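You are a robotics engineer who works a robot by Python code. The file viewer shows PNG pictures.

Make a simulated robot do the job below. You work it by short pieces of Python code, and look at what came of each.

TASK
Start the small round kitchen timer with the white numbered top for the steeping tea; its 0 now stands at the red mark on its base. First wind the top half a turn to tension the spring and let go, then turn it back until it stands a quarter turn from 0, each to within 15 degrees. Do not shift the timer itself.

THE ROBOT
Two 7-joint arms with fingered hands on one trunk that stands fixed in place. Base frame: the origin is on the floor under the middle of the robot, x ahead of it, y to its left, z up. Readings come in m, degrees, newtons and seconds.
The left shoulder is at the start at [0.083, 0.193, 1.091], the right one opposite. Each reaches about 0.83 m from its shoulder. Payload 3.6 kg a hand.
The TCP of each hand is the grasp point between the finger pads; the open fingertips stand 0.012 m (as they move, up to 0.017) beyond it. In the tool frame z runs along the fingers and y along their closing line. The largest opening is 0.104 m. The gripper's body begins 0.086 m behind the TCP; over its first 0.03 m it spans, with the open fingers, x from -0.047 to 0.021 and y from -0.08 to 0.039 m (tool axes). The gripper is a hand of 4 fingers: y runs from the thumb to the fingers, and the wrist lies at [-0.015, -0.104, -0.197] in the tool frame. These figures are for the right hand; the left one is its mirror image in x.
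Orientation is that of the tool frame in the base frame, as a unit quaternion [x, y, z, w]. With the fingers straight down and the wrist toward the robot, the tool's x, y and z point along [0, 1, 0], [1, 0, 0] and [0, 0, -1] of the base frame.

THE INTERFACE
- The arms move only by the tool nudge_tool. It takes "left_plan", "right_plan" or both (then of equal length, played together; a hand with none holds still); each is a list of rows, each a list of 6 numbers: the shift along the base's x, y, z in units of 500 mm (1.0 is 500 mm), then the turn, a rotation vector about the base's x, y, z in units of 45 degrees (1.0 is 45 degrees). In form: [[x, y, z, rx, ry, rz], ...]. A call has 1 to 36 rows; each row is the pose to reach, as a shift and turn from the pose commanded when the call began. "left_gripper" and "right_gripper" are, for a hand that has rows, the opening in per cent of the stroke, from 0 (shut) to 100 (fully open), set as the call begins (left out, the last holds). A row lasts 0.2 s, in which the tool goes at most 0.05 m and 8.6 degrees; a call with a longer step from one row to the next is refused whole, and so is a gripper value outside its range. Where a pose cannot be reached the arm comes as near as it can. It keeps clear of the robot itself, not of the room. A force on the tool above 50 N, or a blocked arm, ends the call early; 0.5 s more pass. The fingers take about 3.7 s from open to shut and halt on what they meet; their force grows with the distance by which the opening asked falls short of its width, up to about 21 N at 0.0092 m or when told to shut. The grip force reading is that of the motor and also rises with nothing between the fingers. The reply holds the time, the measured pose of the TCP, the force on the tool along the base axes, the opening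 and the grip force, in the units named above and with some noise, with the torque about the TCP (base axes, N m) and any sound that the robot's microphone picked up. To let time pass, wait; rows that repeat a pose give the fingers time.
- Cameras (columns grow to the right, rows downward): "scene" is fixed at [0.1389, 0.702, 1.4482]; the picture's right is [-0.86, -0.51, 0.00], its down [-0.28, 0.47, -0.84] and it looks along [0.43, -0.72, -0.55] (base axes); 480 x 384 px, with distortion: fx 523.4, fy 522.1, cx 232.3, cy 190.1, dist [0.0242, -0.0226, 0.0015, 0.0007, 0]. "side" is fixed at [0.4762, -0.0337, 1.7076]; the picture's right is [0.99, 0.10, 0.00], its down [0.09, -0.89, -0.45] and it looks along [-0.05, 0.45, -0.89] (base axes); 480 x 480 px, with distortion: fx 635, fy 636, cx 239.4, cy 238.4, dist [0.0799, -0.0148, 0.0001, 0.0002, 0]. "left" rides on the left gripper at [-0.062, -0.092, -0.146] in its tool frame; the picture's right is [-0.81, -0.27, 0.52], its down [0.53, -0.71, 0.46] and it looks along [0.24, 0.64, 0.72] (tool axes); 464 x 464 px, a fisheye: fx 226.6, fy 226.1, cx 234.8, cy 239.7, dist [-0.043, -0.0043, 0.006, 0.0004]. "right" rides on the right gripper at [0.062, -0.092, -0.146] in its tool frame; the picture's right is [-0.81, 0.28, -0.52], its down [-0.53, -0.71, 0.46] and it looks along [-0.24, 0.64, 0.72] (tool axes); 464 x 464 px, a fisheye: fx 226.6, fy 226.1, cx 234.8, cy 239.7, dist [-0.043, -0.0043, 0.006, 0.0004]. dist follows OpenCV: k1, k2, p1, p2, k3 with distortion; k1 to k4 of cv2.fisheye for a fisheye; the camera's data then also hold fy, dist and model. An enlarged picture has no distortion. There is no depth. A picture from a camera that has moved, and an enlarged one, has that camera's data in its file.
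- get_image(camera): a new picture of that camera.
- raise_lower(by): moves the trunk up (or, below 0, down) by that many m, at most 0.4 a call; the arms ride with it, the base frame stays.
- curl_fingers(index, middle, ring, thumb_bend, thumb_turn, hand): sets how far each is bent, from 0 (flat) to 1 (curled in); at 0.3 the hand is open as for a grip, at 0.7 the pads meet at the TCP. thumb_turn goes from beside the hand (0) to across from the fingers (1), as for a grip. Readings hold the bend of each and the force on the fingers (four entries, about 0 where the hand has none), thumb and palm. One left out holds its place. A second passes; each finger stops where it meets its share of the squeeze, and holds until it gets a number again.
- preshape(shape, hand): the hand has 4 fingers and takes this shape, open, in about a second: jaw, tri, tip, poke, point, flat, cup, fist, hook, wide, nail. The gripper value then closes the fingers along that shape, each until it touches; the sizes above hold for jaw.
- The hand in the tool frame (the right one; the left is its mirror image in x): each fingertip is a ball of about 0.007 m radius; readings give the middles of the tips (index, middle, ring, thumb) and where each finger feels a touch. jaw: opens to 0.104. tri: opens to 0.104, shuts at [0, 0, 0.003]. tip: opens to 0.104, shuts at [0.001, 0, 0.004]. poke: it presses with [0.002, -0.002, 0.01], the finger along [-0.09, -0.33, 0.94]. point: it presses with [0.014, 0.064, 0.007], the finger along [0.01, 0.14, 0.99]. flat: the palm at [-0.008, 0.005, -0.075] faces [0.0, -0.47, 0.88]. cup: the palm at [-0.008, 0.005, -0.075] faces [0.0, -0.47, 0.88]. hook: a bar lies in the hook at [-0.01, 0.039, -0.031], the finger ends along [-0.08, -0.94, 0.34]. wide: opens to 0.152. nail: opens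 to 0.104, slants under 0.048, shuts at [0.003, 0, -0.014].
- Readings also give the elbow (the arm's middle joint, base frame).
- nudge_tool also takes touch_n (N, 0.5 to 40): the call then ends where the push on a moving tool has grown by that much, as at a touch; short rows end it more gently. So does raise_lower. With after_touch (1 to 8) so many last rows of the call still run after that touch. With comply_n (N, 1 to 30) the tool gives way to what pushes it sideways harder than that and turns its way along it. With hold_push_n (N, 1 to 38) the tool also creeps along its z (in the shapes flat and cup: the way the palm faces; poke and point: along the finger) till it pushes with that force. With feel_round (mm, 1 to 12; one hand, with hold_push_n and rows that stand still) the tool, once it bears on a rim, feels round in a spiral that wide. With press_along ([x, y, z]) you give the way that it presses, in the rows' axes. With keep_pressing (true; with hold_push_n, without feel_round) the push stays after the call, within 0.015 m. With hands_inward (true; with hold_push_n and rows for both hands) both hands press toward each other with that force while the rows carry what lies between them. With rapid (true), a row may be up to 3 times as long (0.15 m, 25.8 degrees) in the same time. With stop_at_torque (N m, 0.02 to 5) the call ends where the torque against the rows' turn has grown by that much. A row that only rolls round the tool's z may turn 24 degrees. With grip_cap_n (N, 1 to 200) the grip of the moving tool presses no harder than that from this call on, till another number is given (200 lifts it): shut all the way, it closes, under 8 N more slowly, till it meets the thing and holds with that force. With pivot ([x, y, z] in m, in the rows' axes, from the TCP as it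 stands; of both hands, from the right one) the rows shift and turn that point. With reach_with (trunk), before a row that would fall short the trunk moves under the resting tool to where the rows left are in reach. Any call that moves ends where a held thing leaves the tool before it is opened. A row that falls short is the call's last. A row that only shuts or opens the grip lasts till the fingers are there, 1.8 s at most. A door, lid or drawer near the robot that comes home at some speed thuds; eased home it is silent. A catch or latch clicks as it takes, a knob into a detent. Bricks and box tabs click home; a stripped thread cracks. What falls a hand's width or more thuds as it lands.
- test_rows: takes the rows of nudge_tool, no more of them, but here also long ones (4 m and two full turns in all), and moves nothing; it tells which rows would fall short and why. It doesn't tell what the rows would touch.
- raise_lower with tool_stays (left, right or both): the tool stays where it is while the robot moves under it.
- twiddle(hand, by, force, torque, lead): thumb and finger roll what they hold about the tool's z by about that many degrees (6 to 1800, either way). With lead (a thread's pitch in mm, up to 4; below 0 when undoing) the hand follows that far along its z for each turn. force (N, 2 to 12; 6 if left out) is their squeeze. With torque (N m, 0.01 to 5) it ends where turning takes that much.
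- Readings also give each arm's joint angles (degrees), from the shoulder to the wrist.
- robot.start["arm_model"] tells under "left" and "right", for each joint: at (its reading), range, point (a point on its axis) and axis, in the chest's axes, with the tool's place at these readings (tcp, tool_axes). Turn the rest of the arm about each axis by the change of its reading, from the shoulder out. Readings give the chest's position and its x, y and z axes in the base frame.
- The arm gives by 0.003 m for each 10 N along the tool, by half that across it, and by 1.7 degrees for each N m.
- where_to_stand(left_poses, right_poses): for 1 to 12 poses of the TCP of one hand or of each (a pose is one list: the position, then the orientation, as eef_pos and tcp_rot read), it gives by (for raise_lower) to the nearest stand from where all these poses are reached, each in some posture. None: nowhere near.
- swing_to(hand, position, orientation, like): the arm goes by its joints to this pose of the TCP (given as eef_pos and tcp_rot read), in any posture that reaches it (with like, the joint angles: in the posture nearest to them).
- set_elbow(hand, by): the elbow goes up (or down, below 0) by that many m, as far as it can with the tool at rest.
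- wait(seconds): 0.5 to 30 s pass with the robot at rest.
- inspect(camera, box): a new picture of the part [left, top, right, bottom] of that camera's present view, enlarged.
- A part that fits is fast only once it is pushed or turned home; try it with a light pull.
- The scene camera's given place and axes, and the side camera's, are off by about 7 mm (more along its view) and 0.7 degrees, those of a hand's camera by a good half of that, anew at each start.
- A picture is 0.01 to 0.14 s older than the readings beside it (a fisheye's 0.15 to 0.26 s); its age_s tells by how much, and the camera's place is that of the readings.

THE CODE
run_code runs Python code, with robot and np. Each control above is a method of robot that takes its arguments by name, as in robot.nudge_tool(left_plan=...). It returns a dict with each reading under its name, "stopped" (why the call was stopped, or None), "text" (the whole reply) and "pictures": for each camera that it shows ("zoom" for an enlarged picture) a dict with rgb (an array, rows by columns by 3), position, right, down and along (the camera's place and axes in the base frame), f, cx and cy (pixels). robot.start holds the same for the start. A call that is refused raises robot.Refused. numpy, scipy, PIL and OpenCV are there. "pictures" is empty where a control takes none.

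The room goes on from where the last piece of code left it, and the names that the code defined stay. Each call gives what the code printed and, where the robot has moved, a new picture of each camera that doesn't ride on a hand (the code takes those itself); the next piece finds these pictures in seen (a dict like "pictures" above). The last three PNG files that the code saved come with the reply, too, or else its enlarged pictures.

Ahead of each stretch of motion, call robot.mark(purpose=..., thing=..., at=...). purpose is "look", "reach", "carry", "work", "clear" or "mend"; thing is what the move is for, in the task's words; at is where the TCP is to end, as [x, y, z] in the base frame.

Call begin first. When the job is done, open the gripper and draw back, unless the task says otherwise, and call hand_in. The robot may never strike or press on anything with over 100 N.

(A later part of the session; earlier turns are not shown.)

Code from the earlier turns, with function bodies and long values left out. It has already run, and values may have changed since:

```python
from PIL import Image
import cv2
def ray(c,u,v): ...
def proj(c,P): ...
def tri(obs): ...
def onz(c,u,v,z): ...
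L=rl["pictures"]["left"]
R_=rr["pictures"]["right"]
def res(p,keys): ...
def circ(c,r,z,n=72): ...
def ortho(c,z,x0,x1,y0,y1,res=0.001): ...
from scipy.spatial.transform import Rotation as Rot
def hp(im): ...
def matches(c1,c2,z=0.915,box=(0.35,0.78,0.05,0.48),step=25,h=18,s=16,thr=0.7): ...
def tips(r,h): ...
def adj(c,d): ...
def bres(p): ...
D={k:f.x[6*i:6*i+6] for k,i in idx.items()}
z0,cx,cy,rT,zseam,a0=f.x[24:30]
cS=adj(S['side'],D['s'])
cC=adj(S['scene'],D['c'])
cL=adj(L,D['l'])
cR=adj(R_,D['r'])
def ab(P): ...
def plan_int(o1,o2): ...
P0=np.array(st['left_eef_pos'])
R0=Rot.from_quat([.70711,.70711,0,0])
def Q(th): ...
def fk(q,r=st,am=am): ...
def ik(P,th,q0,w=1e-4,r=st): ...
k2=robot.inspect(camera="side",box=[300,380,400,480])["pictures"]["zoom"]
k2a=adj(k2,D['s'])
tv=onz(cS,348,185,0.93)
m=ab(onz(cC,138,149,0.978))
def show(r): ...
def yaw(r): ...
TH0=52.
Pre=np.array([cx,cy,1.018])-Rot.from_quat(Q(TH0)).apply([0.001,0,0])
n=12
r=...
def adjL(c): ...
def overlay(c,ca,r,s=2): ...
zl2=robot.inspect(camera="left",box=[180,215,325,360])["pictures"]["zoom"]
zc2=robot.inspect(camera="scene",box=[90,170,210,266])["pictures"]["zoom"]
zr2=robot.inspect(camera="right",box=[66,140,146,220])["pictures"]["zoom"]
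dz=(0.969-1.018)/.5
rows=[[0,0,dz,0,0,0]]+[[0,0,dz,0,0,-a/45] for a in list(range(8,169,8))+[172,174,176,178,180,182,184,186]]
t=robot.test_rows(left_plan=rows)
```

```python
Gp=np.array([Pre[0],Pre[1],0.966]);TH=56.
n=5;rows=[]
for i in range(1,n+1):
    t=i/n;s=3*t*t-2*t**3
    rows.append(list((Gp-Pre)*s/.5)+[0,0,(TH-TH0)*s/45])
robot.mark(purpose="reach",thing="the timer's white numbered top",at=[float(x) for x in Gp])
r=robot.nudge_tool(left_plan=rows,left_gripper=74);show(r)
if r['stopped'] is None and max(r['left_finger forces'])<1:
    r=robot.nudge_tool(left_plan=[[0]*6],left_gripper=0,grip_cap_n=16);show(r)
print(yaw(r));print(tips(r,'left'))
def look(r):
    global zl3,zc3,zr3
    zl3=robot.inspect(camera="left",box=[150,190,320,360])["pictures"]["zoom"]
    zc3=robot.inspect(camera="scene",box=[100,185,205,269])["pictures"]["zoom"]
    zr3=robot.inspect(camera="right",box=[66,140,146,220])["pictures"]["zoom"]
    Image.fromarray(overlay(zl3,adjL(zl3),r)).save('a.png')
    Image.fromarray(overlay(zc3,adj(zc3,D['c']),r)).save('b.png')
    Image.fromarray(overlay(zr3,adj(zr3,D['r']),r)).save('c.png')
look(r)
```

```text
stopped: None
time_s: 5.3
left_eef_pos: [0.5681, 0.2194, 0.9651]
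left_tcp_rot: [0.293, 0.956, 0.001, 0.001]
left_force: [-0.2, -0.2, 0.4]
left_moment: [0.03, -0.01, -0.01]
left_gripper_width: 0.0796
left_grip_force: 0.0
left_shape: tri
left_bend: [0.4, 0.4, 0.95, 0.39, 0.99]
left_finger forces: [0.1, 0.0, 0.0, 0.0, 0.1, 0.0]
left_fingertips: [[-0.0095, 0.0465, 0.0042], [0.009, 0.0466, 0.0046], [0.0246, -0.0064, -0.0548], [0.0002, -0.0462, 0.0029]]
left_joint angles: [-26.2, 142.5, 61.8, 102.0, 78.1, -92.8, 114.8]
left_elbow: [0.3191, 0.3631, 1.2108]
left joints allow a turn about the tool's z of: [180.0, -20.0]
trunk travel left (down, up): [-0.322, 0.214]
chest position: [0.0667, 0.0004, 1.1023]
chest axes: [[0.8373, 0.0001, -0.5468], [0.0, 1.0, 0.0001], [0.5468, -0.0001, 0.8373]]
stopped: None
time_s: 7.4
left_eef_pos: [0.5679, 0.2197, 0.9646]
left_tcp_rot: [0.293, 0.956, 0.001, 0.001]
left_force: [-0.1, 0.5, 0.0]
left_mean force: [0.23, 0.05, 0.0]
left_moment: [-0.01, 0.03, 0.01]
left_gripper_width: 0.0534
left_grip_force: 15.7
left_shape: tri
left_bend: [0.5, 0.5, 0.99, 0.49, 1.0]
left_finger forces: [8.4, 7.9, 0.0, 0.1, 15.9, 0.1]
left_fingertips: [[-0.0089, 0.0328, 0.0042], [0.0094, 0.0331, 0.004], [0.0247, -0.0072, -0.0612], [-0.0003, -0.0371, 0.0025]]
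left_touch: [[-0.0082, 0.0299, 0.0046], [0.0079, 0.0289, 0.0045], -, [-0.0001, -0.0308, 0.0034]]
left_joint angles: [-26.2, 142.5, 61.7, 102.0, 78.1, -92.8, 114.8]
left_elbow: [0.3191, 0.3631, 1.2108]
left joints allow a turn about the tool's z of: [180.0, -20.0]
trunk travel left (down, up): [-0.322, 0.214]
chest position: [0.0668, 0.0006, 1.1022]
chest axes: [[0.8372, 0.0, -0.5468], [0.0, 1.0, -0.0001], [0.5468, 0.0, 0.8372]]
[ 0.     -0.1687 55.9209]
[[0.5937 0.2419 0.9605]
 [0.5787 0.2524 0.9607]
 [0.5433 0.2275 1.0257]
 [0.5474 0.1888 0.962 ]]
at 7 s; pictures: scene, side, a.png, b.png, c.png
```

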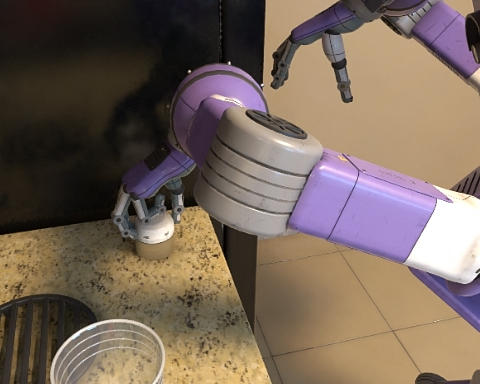

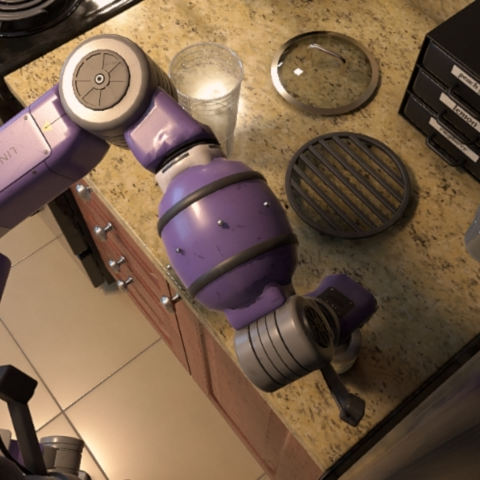

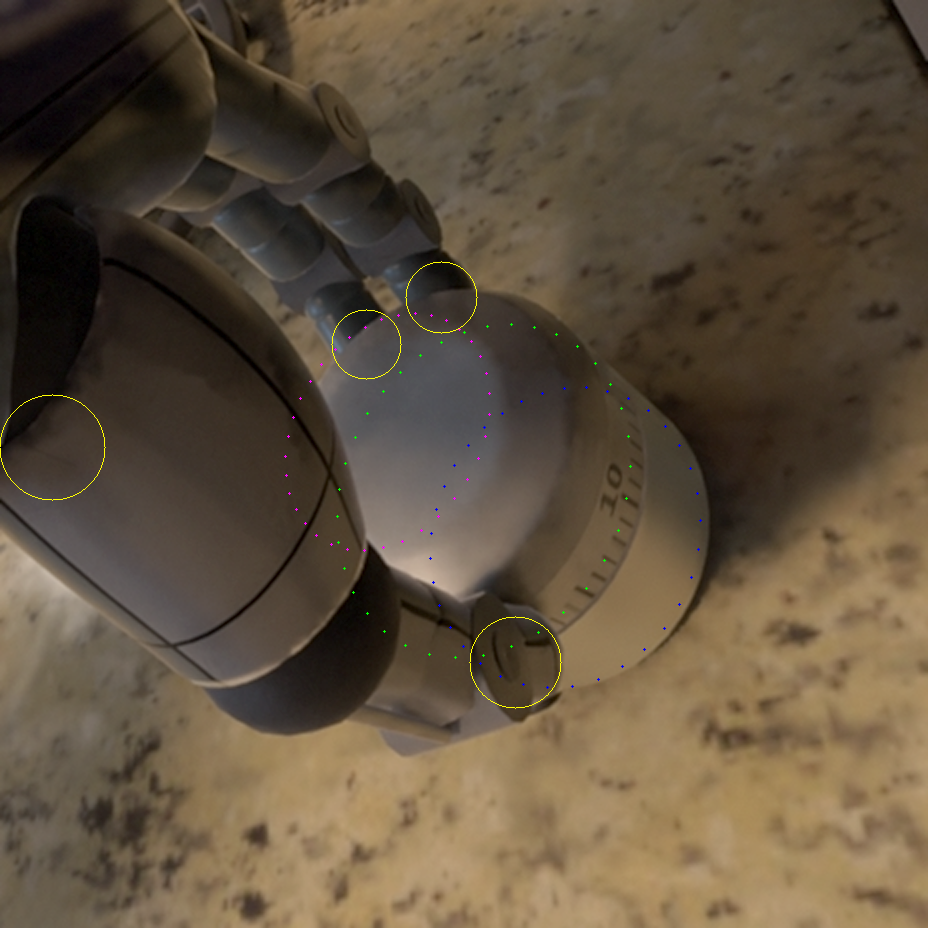

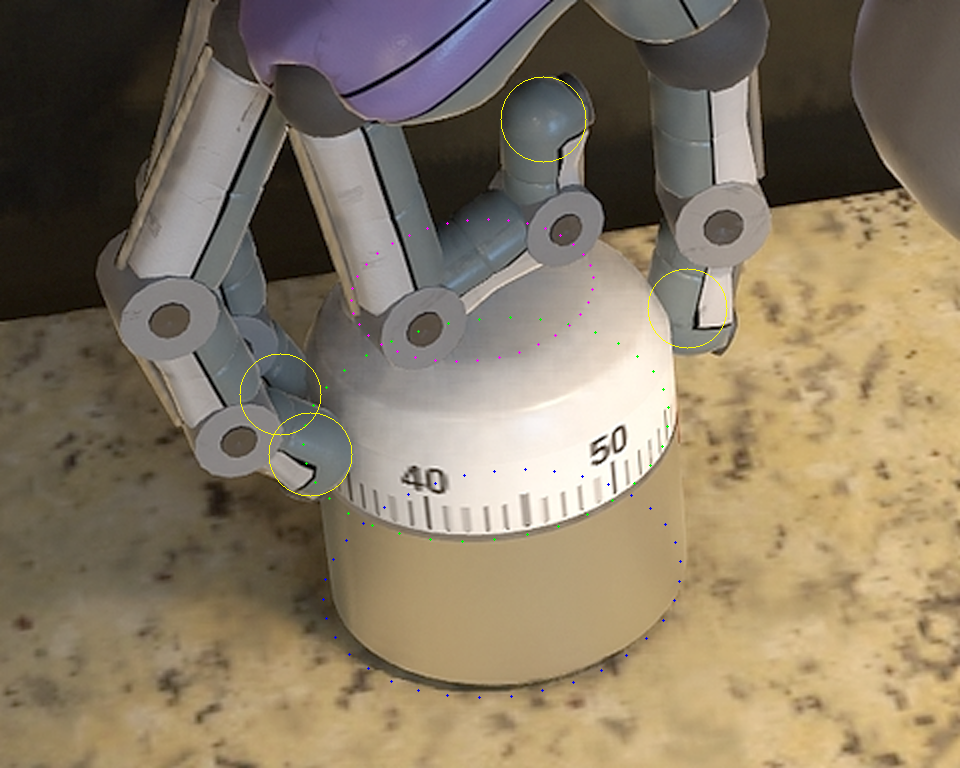

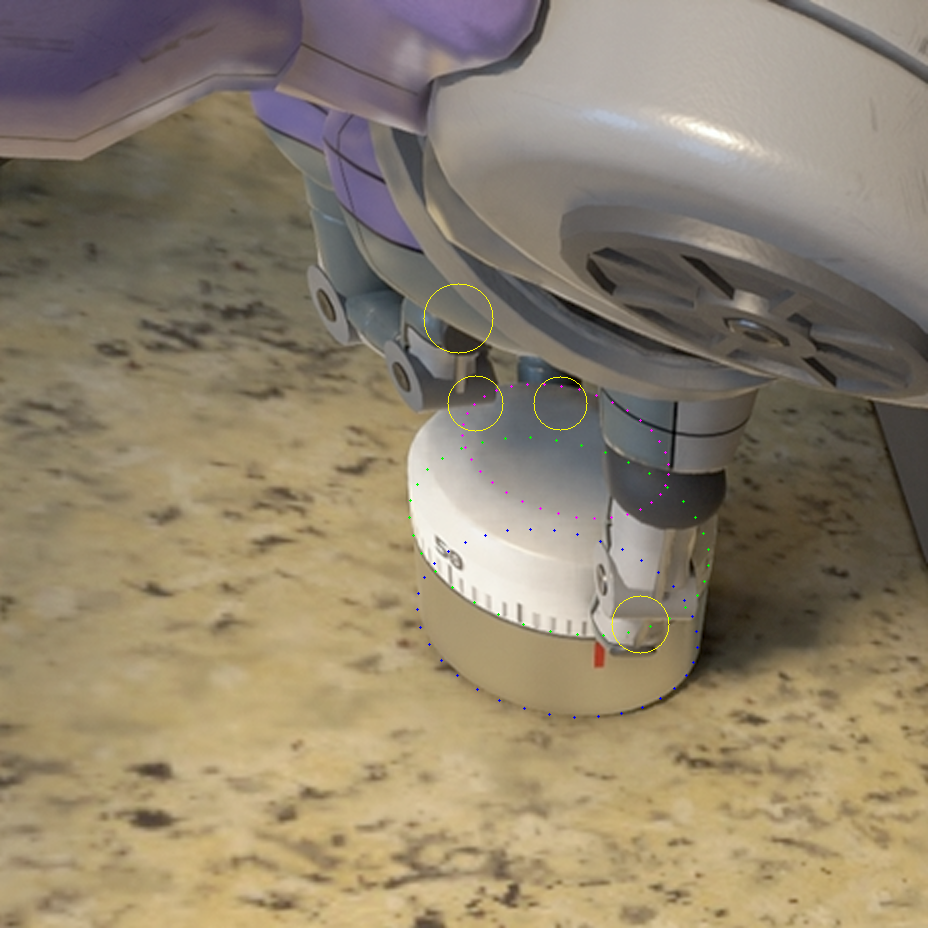

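```python
rim=circ((0.376,0.516),0.044,1.078,60)
def clearance(q,r):
    _,_,pts,axs=fk(q,r);e=pts[3];w=pts[5];f=-axs[4] if axs[4]@(w-e)<0 else axs[4]
    sp=[(e,0.06)]+[(w-f*d,rad) for d,rad in [(0.24,.04),(0.2,.04),(0.16,.056),(0.13,.065),(0.1,.065),(0.07,.056),(0,.06)]]
    return min(np.linalg.norm(rim-c,axis=1).min()-rad for c,rad in sp)
def predict(r,th0,th1):
    q=np.array(r['left_joint angles'])
    for i,th in enumerate(np.linspace(th0,th1,19)):
        q,e=ik(Gp,th,q,r=r)
        if i%2==0: print(round(th),q.round(0),fk(q,r)[2][3].round(3),round(clearance(q,r),3))
predict(r,56,-126)
robot.mark(purpose="work",thing="wind the timer's top half a turn",at=[float(x) for x in Gp])
angs=[0.5,2,5,10,17,25,33,41,48,53,56]
r=robot.nudge_tool(left_plan=[[0,0,0,0,0,-a/45] for a in angs],hold_push_n=6);show(r);print(yaw(r))
look(r)
```

```text
56 [-26. 142.  62. 102.  78. -93. 115.] [0.317 0.363 1.214] 0.121
36 [-25. 135.  62. 109.  73. -83.  98.] [0.294 0.394 1.207] 0.105
16 [-24. 128.  62. 111.  71. -71.  78.] [0.272 0.421 1.195] 0.092
-5 [-25. 123.  64. 110.  77. -60.  53.] [0.254 0.441 1.18 ] 0.083
-25 [-29. 120.  67. 105.  91. -53.  22.] [0.247 0.45  1.166] 0.07
-45 [-35. 120.  73.  97. 108. -55. -12.] [0.254 0.449 1.152] 0.055
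-65 [-40. 124.  79.  86. 122. -64. -41.] [0.274 0.437 1.142] 0.044
-86 [-44. 130.  83.  74. 130. -78. -64.] [0.301 0.415 1.136] 0.04
-106 [-47. 138.  85.  61. 133. -92. -84.] [0.33  0.382 1.133] 0.052
-126 [ -48.  147.   85.   48.  131. -107. -104.] [0.357 0.34  1.133] 0.084
stopped: None
time_s: 9.9
left_eef_pos: [0.5695, 0.2208, 0.9638]
left_tcp_rot: [0.706, 0.709, 0.001, 0.003]
left_force: [-0.9, 1.1, 6.0]
left_moment: [-0.02, 0.11, 0.06]
left_gripper_width: 0.053
left_grip_force: 15.7
left_shape: tri
left_bend: [0.5, 0.5, 1.0, 0.5, 0.99]
left_finger forces: [8.0, 8.4, 0.0, 0.1, 16.5, 0.0]
left_fingertips: [[-0.0089, 0.0328, 0.0042], [0.0094, 0.0331, 0.004], [0.0252, -0.0048, -0.0652], [-0.0012, -0.0361, 0.0024]]
left_touch: [[-0.008, 0.029, 0.0035], [0.0084, 0.0289, 0.0041], -, [-0.0011, -0.0313, 0.0033]]
left_joint angles: [-23.5, 124.7, 60.8, 110.7, 75.0, -60.8, 60.1]
left_elbow: [0.2563, 0.4345, 1.1912]
left joints allow a turn about the tool's z of: [120.0, -80.0]
trunk travel left (down, up): [-0.322, 0.214]
chest position: [0.0664, 0.0005, 1.1022]
chest axes: [[0.8374, 0.0, -0.5465], [0.0, 1.0, 0.0], [0.5465, 0.0, 0.8374]]
[-0.162  -0.3239  0.2429]
at 10 s; pictures: scene, side, a.png, b.png, c.png
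```

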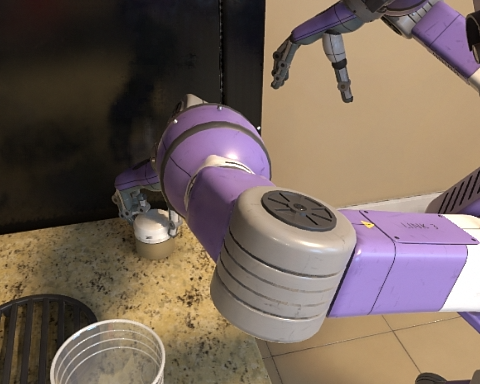

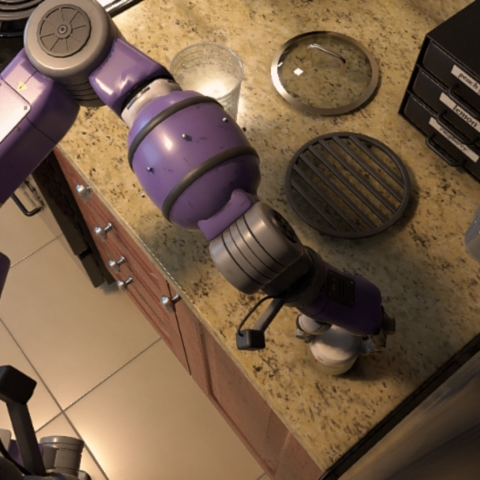

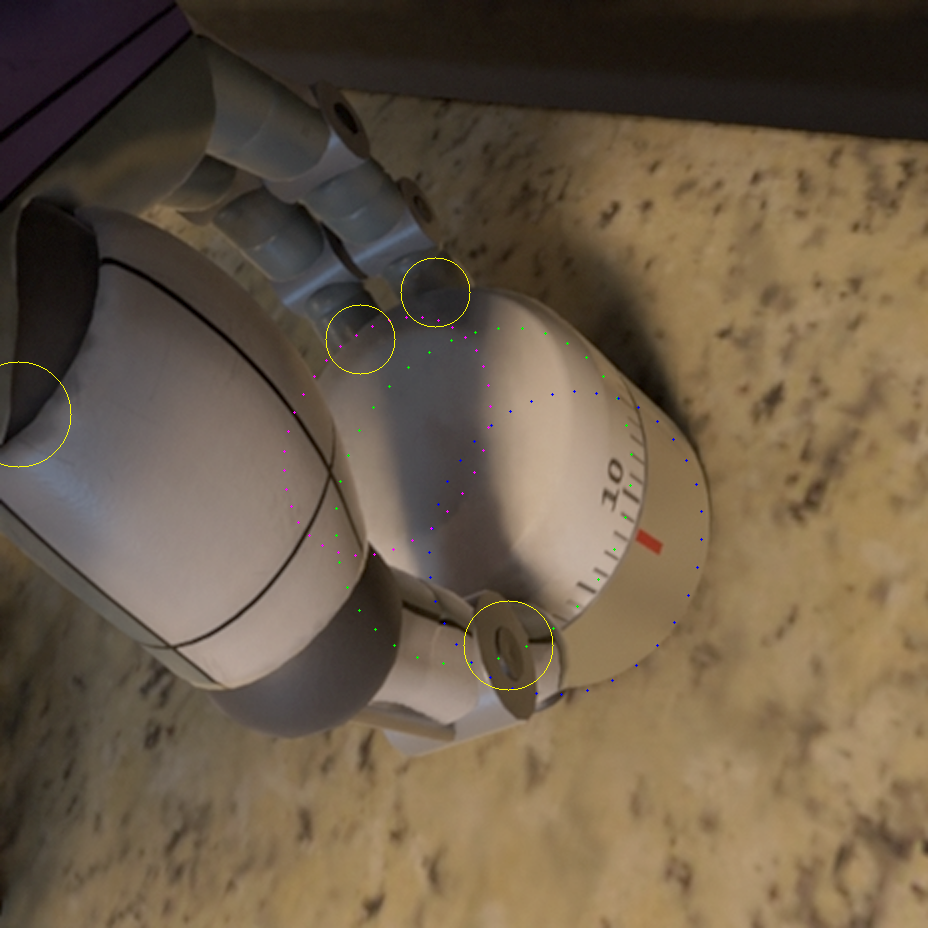

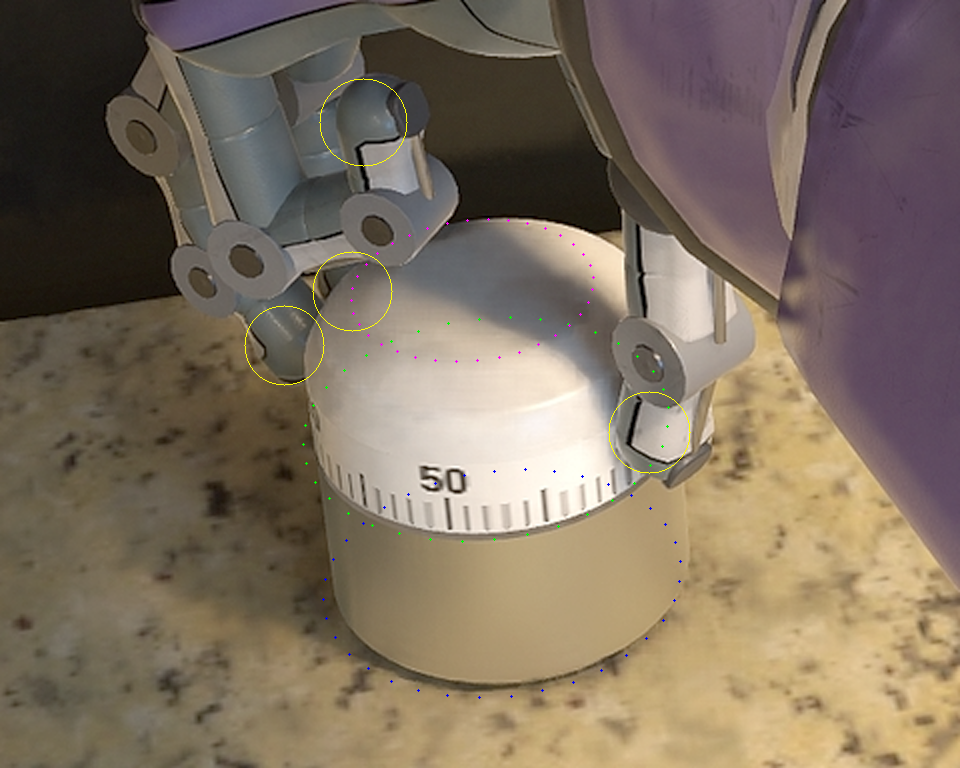

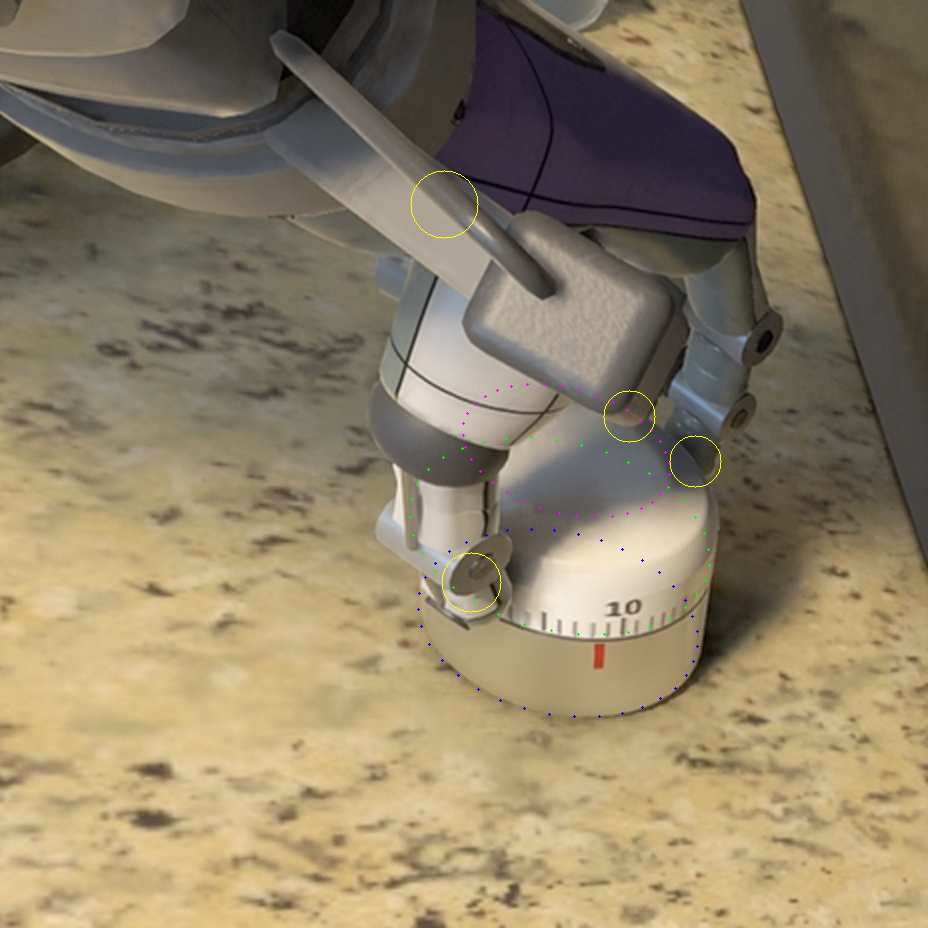

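```python
def ramp(total,vmax=8.0,head=(2.5,5.5),tail=(5.5,3.5,1.5)):
    mid=abs(total)-sum(head)-sum(tail);n=int(np.ceil(mid/vmax))
    return np.sign(total)*np.cumsum(list(head)+[mid/n]*n+list(tail))
for tot in (127,126,125,124):
    rows=[[0,0,0,0,0,a/45] for a in ramp(-tot)]
    t=robot.test_rows(left_plan=rows)['text'];print(tot,t.split('\n')[0])
    if t.startswith('every'): break
r=robot.nudge_tool(left_plan=rows,hold_push_n=6);show(r);print(yaw(r))
look(r)
```

```text
127 every row is in reach
stopped: None
time_s: 14.0
left_eef_pos: [0.5679, 0.2192, 0.9654]
left_tcp_rot: [0.95, -0.312, -0.001, 0.0]
left_force: [-0.7, -1.4, 6.3]
left_moment: [-0.01, -0.02, 0.03]
left_gripper_width: 0.0531
left_grip_force: 16.1
left_shape: tri
left_bend: [0.5, 0.5, 1.0, 0.49, 1.0]
left_finger forces: [8.1, 9.0, 0.0, 0.1, 15.3, 0.1]
left_fingertips: [[-0.0089, 0.0328, 0.0042], [0.0094, 0.0331, 0.004], [0.0249, -0.0035, -0.066], [0.0, -0.036, 0.0032]]
left_touch: [[-0.0069, 0.029, 0.0047], [0.0083, 0.0294, 0.004], -, [0.0006, -0.0309, 0.0022]]
left_joint angles: [-45.4, 147.2, 79.1, 47.5, 135.6, -105.7, -106.4]
left_elbow: [0.358, 0.3396, 1.143]
left hand out of reach, approached as far as the arm can: row 19 (row 19: joint 2 at its end (1 is at the shoulder); short by 0.0 m and 0.0 degrees)
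left joints allow a turn about the tool's z of: [0.0, -210.0]
trunk travel left (down, up): [-0.322, 0.214]
chest position: [0.0662, 0.0, 1.1023]
chest axes: [[0.8375, 0.0003, -0.5464], [0.0, 1.0, 0.0005], [0.5464, -0.0004, 0.8375]]
[  -0.1001    0.1001 -126.3625]
at 14 s; pictures: scene, side, a.png, b.png, c.png
```

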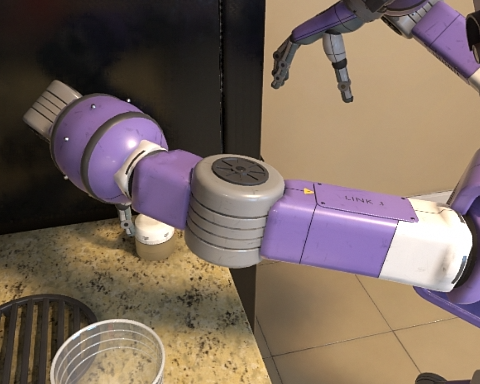

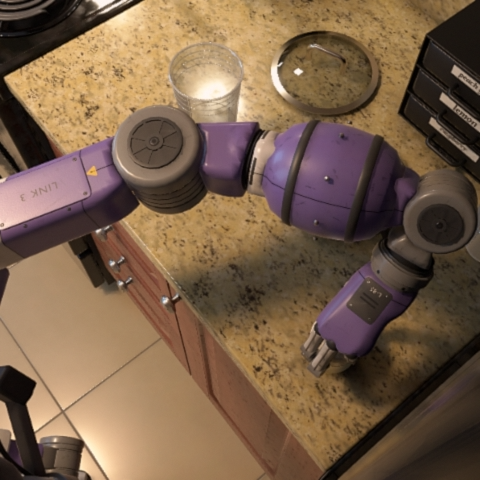

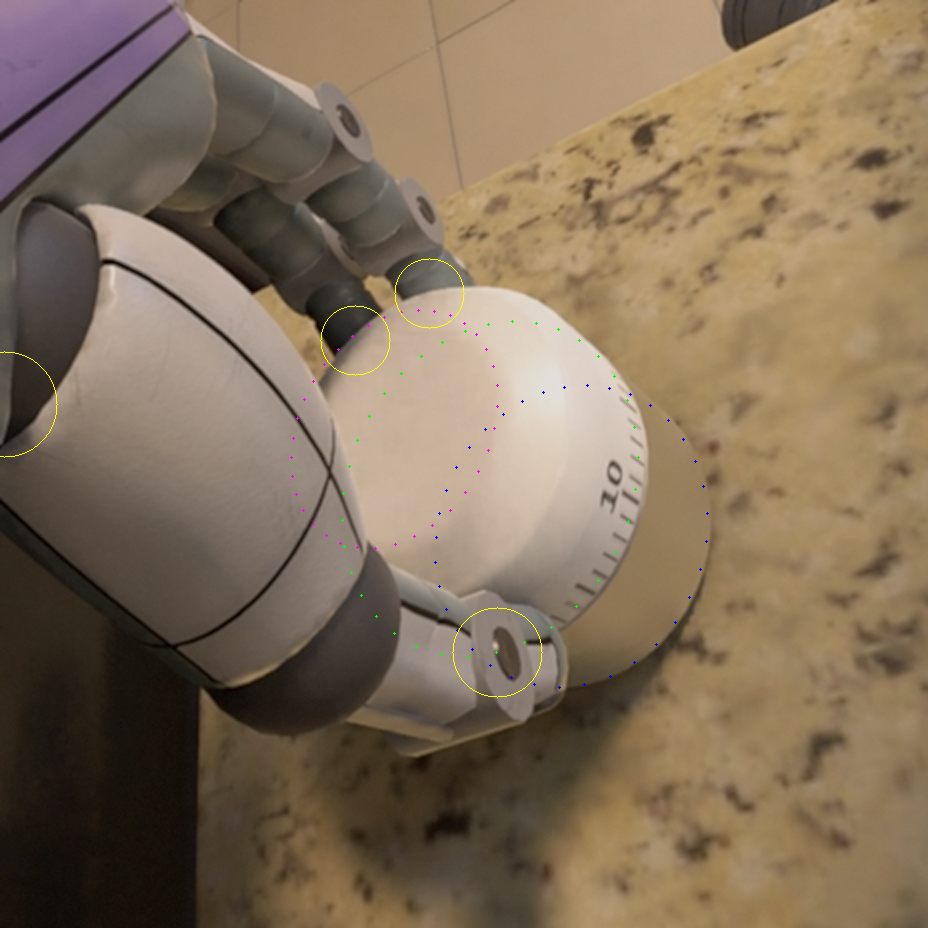

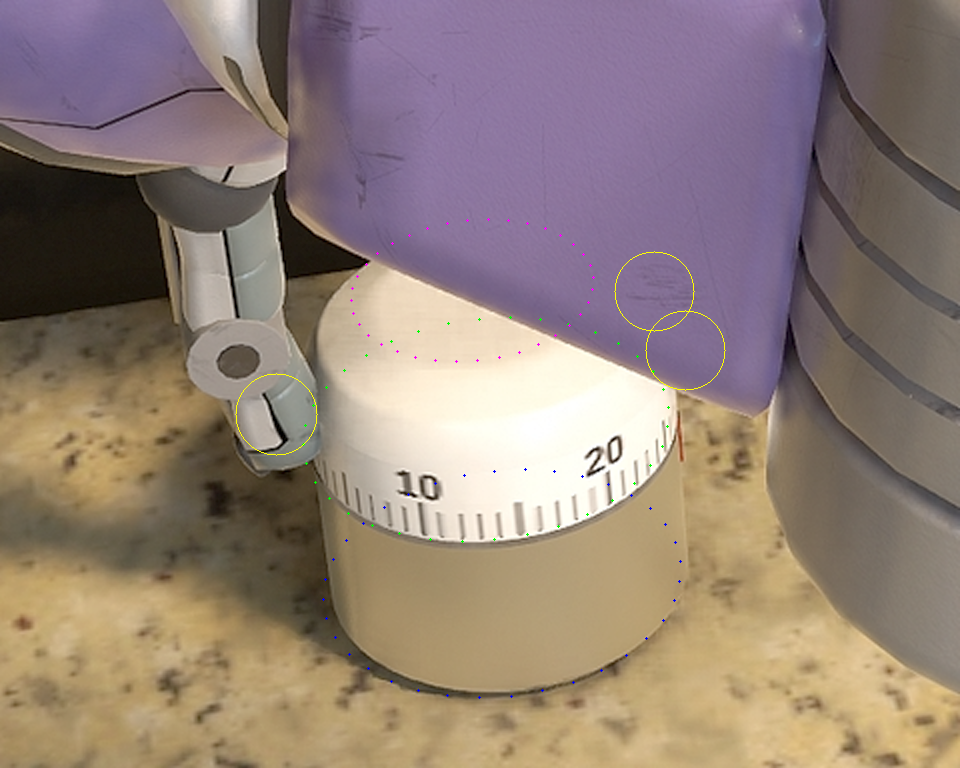

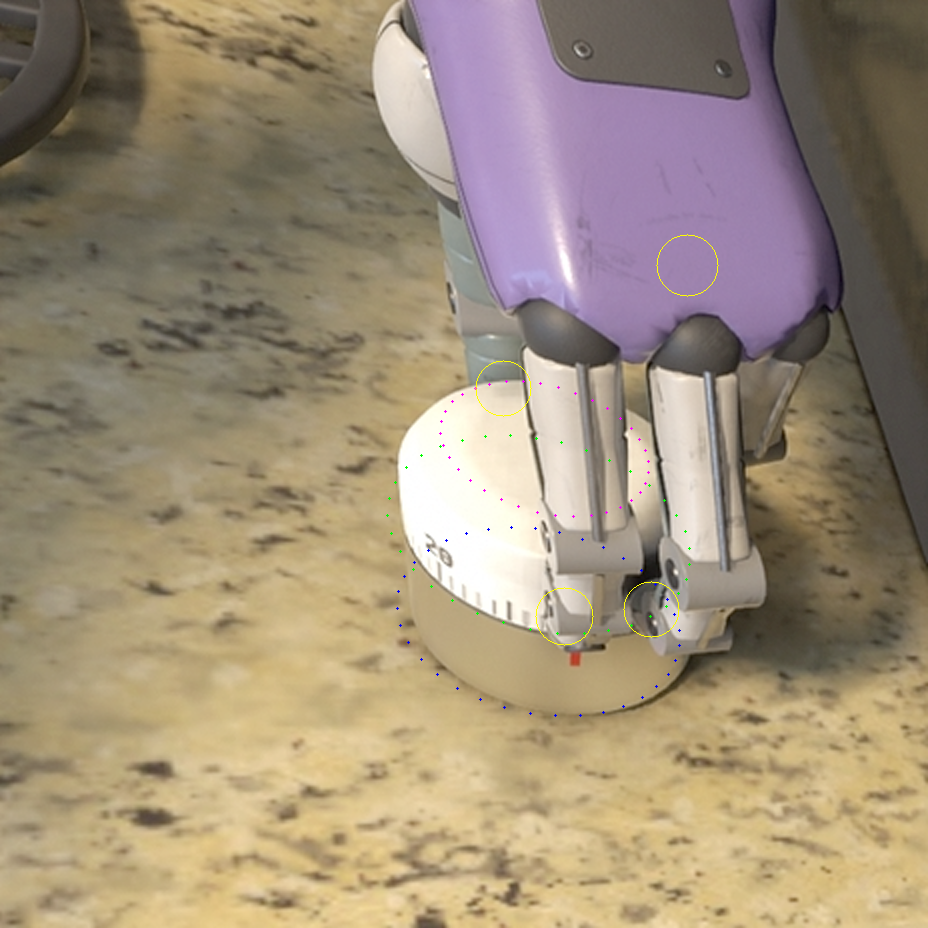

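```python
robot.mark(purpose="clear",thing="let go of the wound timer top",at=[float(x) for x in Gp])
r=robot.nudge_tool(left_plan=[[0]*6],left_gripper=86);show(r)
r=robot.wait(seconds=1.0);show(r);print(yaw(r))
look(r)
```

```text
stopped: None
time_s: 16.1
left_eef_pos: [0.5695, 0.2209, 0.9635]
left_tcp_rot: [0.95, -0.312, -0.001, 0.0]
left_force: [0.2, -0.5, -0.3]
left_mean force: [-0.02, -0.18, 0.84]
left_moment: [-0.01, 0.03, -0.03]
left_gripper_width: 0.0899
left_grip_force: 0.1
left_shape: tri
left_bend: [0.36, 0.36, 0.95, 0.35, 0.98]
left_finger forces: [0.0, 0.1, 0.0, 0.0, 0.0, 0.0]
left_fingertips: [[-0.0089, 0.0517, 0.0048], [0.009, 0.0524, 0.0041], [0.0242, -0.0067, -0.0562], [0.0002, -0.0535, 0.0029]]
left_joint angles: [-45.4, 147.3, 79.0, 47.4, 135.6, -105.7, -106.4]
left_elbow: [0.3564, 0.3367, 1.1408]
left joints allow a turn about the tool's z of: [0.0, -200.0]
trunk travel left (down, up): [-0.322, 0.214]
chest position: [0.0668, 0.0005, 1.1022]
chest axes: [[0.8372, 0.0, -0.5468], [0.0, 1.0, 0.0], [0.5468, 0.0, 0.8372]]
stopped: None
time_s: 17.1
left_eef_pos: [0.5696, 0.2208, 0.9635]
left_tcp_rot: [0.95, -0.312, -0.001, 0.0]
left_force: [0.5, 0.0, -1.1]
left_mean force: [-0.07, 0.04, 0.25]
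left_moment: [-0.07, 0.0, 0.0]
left_gripper_width: 0.0899
left_grip_force: 0.0
left_shape: tri
left_bend: [0.36, 0.36, 0.95, 0.35, 0.98]
left_finger forces: [0.0, 0.0, 0.0, 0.0, 0.0, 0.0]
left_fingertips: [[-0.0089, 0.0517, 0.0048], [0.009, 0.0524, 0.0041], [0.0242, -0.0067, -0.0562], [0.0002, -0.0535, 0.0029]]
left_joint angles: [-45.4, 147.3, 79.0, 47.4, 135.6, -105.7, -106.4]
left_elbow: [0.3564, 0.3367, 1.1408]
trunk travel left (down, up): [-0.322, 0.214]
chest position: [0.0668, 0.0005, 1.1022]
chest axes: [[0.8373, 0.0, -0.5468], [0.0, 1.0, 0.0], [0.5468, 0.0, 0.8373]]
[  -0.1001    0.1001 -126.3625]
at 17 s; pictures: scene, side, a.png, b.png, c.png
```

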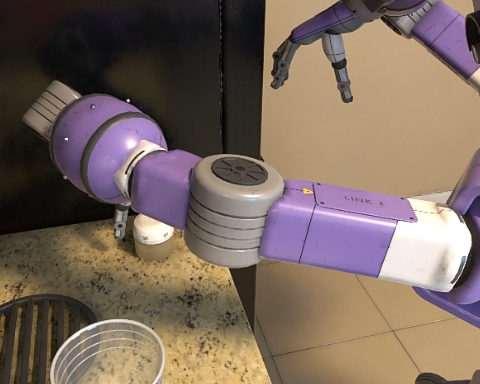

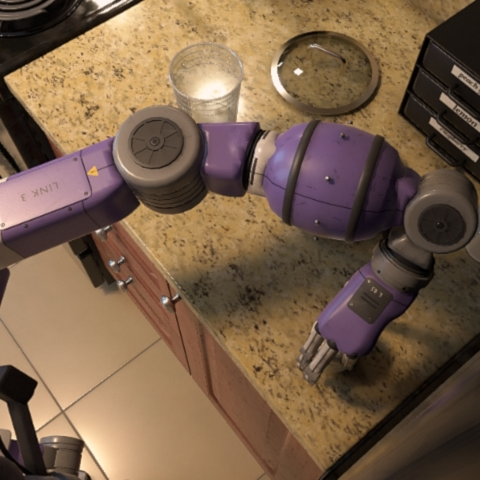

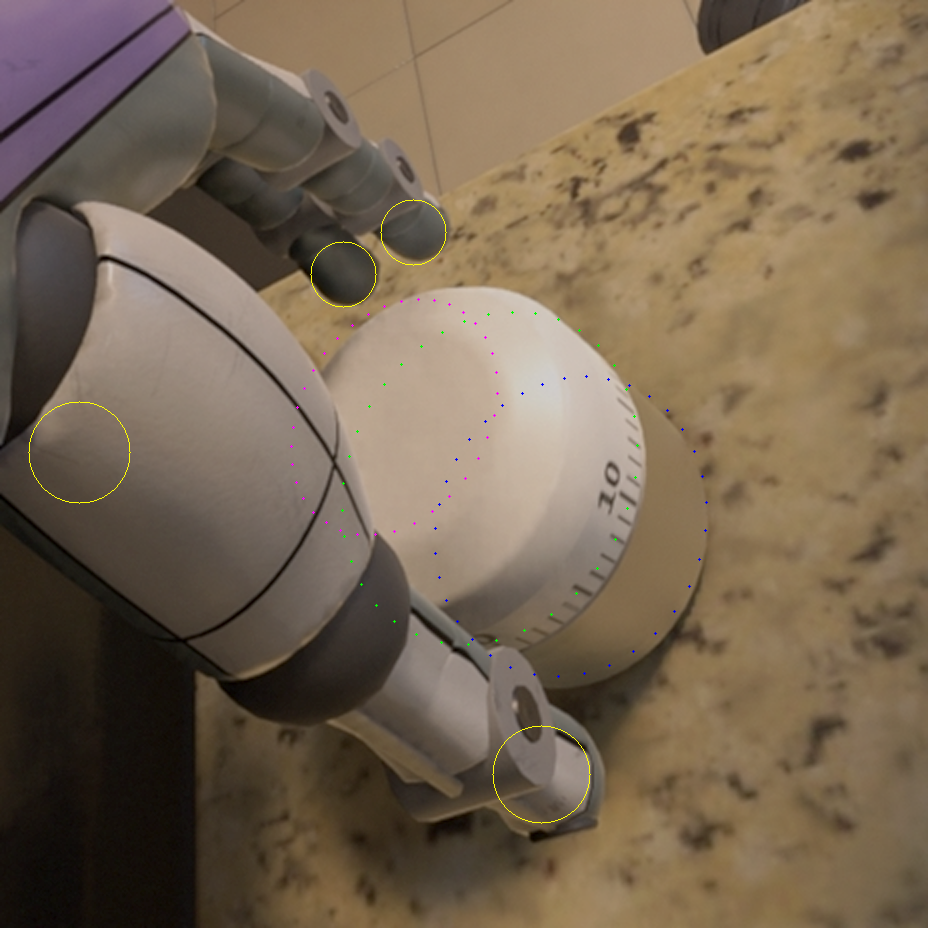

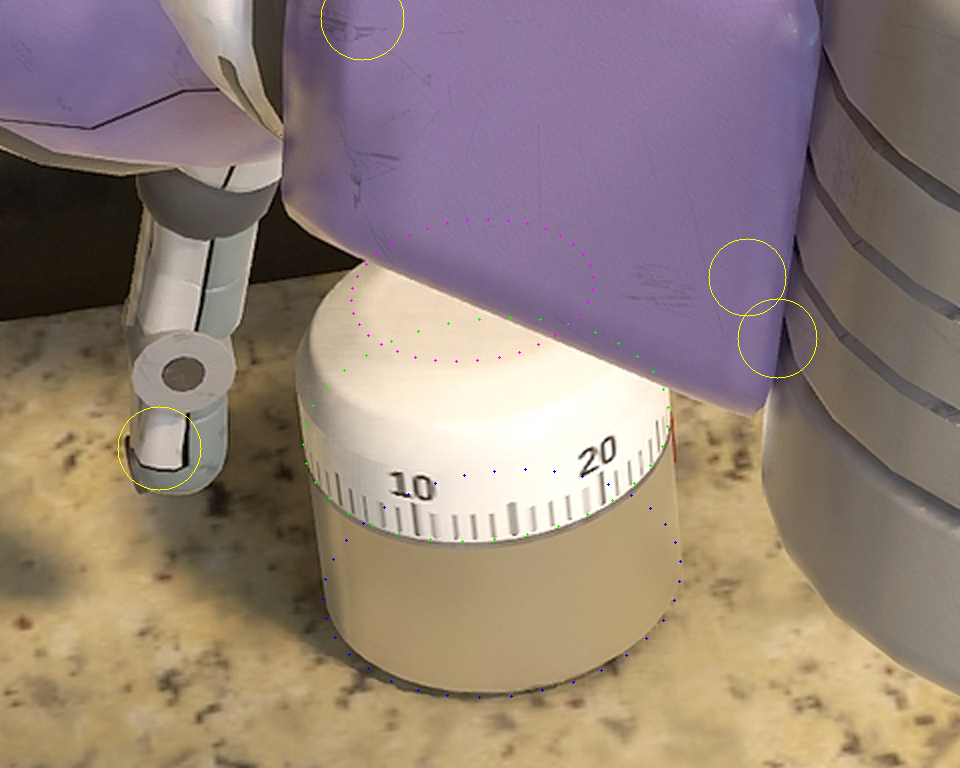

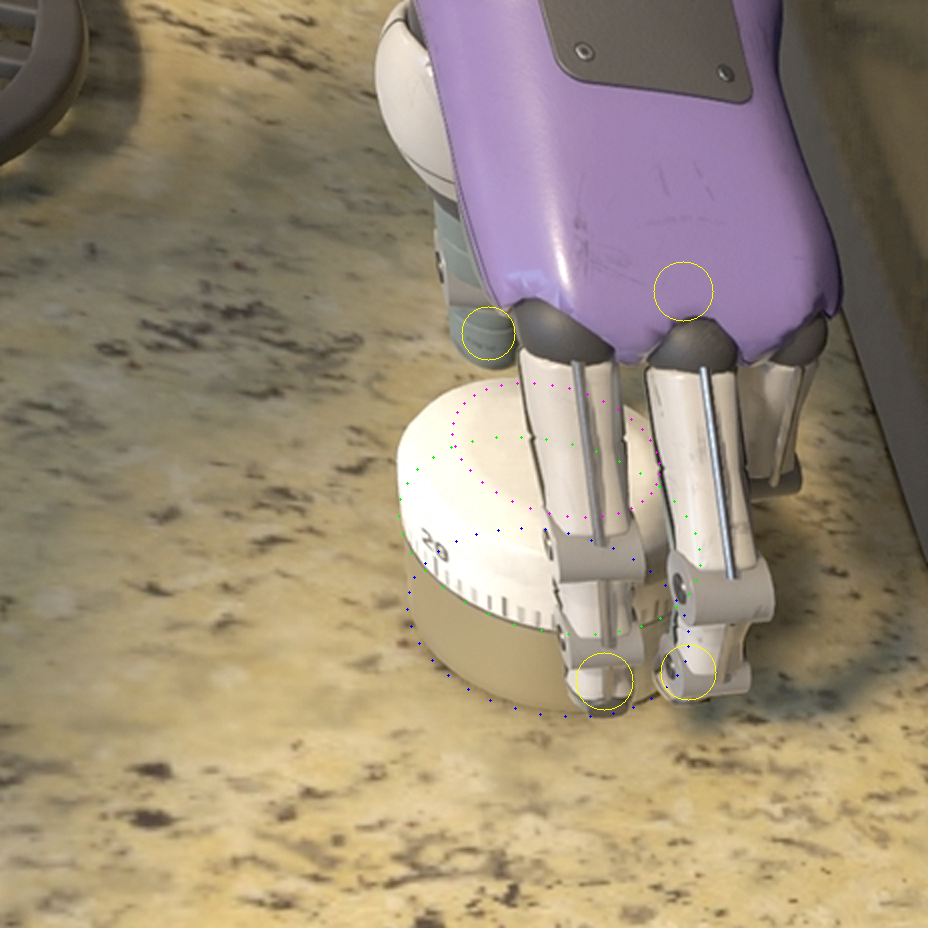

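```python
robot.mark(purpose="reach",thing="the timer's white numbered top",at=[float(x) for x in r['left_eef_pos']])
r=robot.nudge_tool(left_plan=[[0]*6],left_gripper=0);print(r['left_finger forces'],r.get('left_touch'),r['left_gripper_width'])
rows=[[0,0,0,0,0,a/45] for a in ramp(88,head=(0.5,1.5,3,5.5))]
t=robot.test_rows(left_plan=rows)['text'];print(t.split('\n')[0])
if t.startswith('every') and r['left_grip_force']>12:
    robot.mark(purpose="work",thing="turn the timer's top back to a quarter turn",at=[float(x) for x in r['left_eef_pos']])
    r=robot.nudge_tool(left_plan=rows,hold_push_n=7);show(r);print(yaw(r))
look(r)
```

```text
[8.1, 7.7, 0.0, 0.0, 16.2, 0.0] [[-0.0079, 0.0286, 0.0044], [0.0069, 0.0282, 0.0046], None, [-0.0005, -0.0324, 0.0025]] 0.053
every row is in reach
stopped: None
time_s: 19.8
left_eef_pos: [0.5696, 0.2209, 0.9633]
left_tcp_rot: [0.95, -0.313, -0.001, 0.0]
left_force: [0.2, -0.3, 0.3]
left_moment: [0.02, 0.0, -0.02]
left_gripper_width: 0.0531
left_grip_force: 15.9
left_shape: tri
left_bend: [0.5, 0.5, 1.0, 0.49, 1.0]
left_finger forces: [8.0, 7.6, 0.1, 0.0, 16.3, 0.1]
left_fingertips: [[-0.0084, 0.0332, 0.0038], [0.0094, 0.0334, 0.0038], [0.025, -0.0061, -0.0641], [0.0004, -0.0367, 0.0039]]
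left_touch: [[-0.0078, 0.0291, 0.0041], [0.0072, 0.0277, 0.0035], -, [-0.0008, -0.0319, 0.0035]]
left_joint angles: [-45.4, 147.3, 79.0, 47.4, 135.6, -105.7, -106.5]
left_elbow: [0.3564, 0.3367, 1.1408]
left hand out of reach, approached as far as the arm can: row 1 (row 1: joint 2 at its end (1 is at the shoulder); short by 0.0 m and 1.0 degrees)
left joints allow a turn about the tool's z of: [0.0, -200.0]
trunk travel left (down, up): [-0.322, 0.214]
chest position: [0.0668, 0.0005, 1.1022]
chest axes: [[0.8372, 0.0, -0.5469], [0.0, 1.0, 0.0], [0.5469, 0.0, 0.8372]]
[  -0.1001    0.1001 -126.4713]
at 20 s; pictures: scene, side, a.png, b.png, c.png
```

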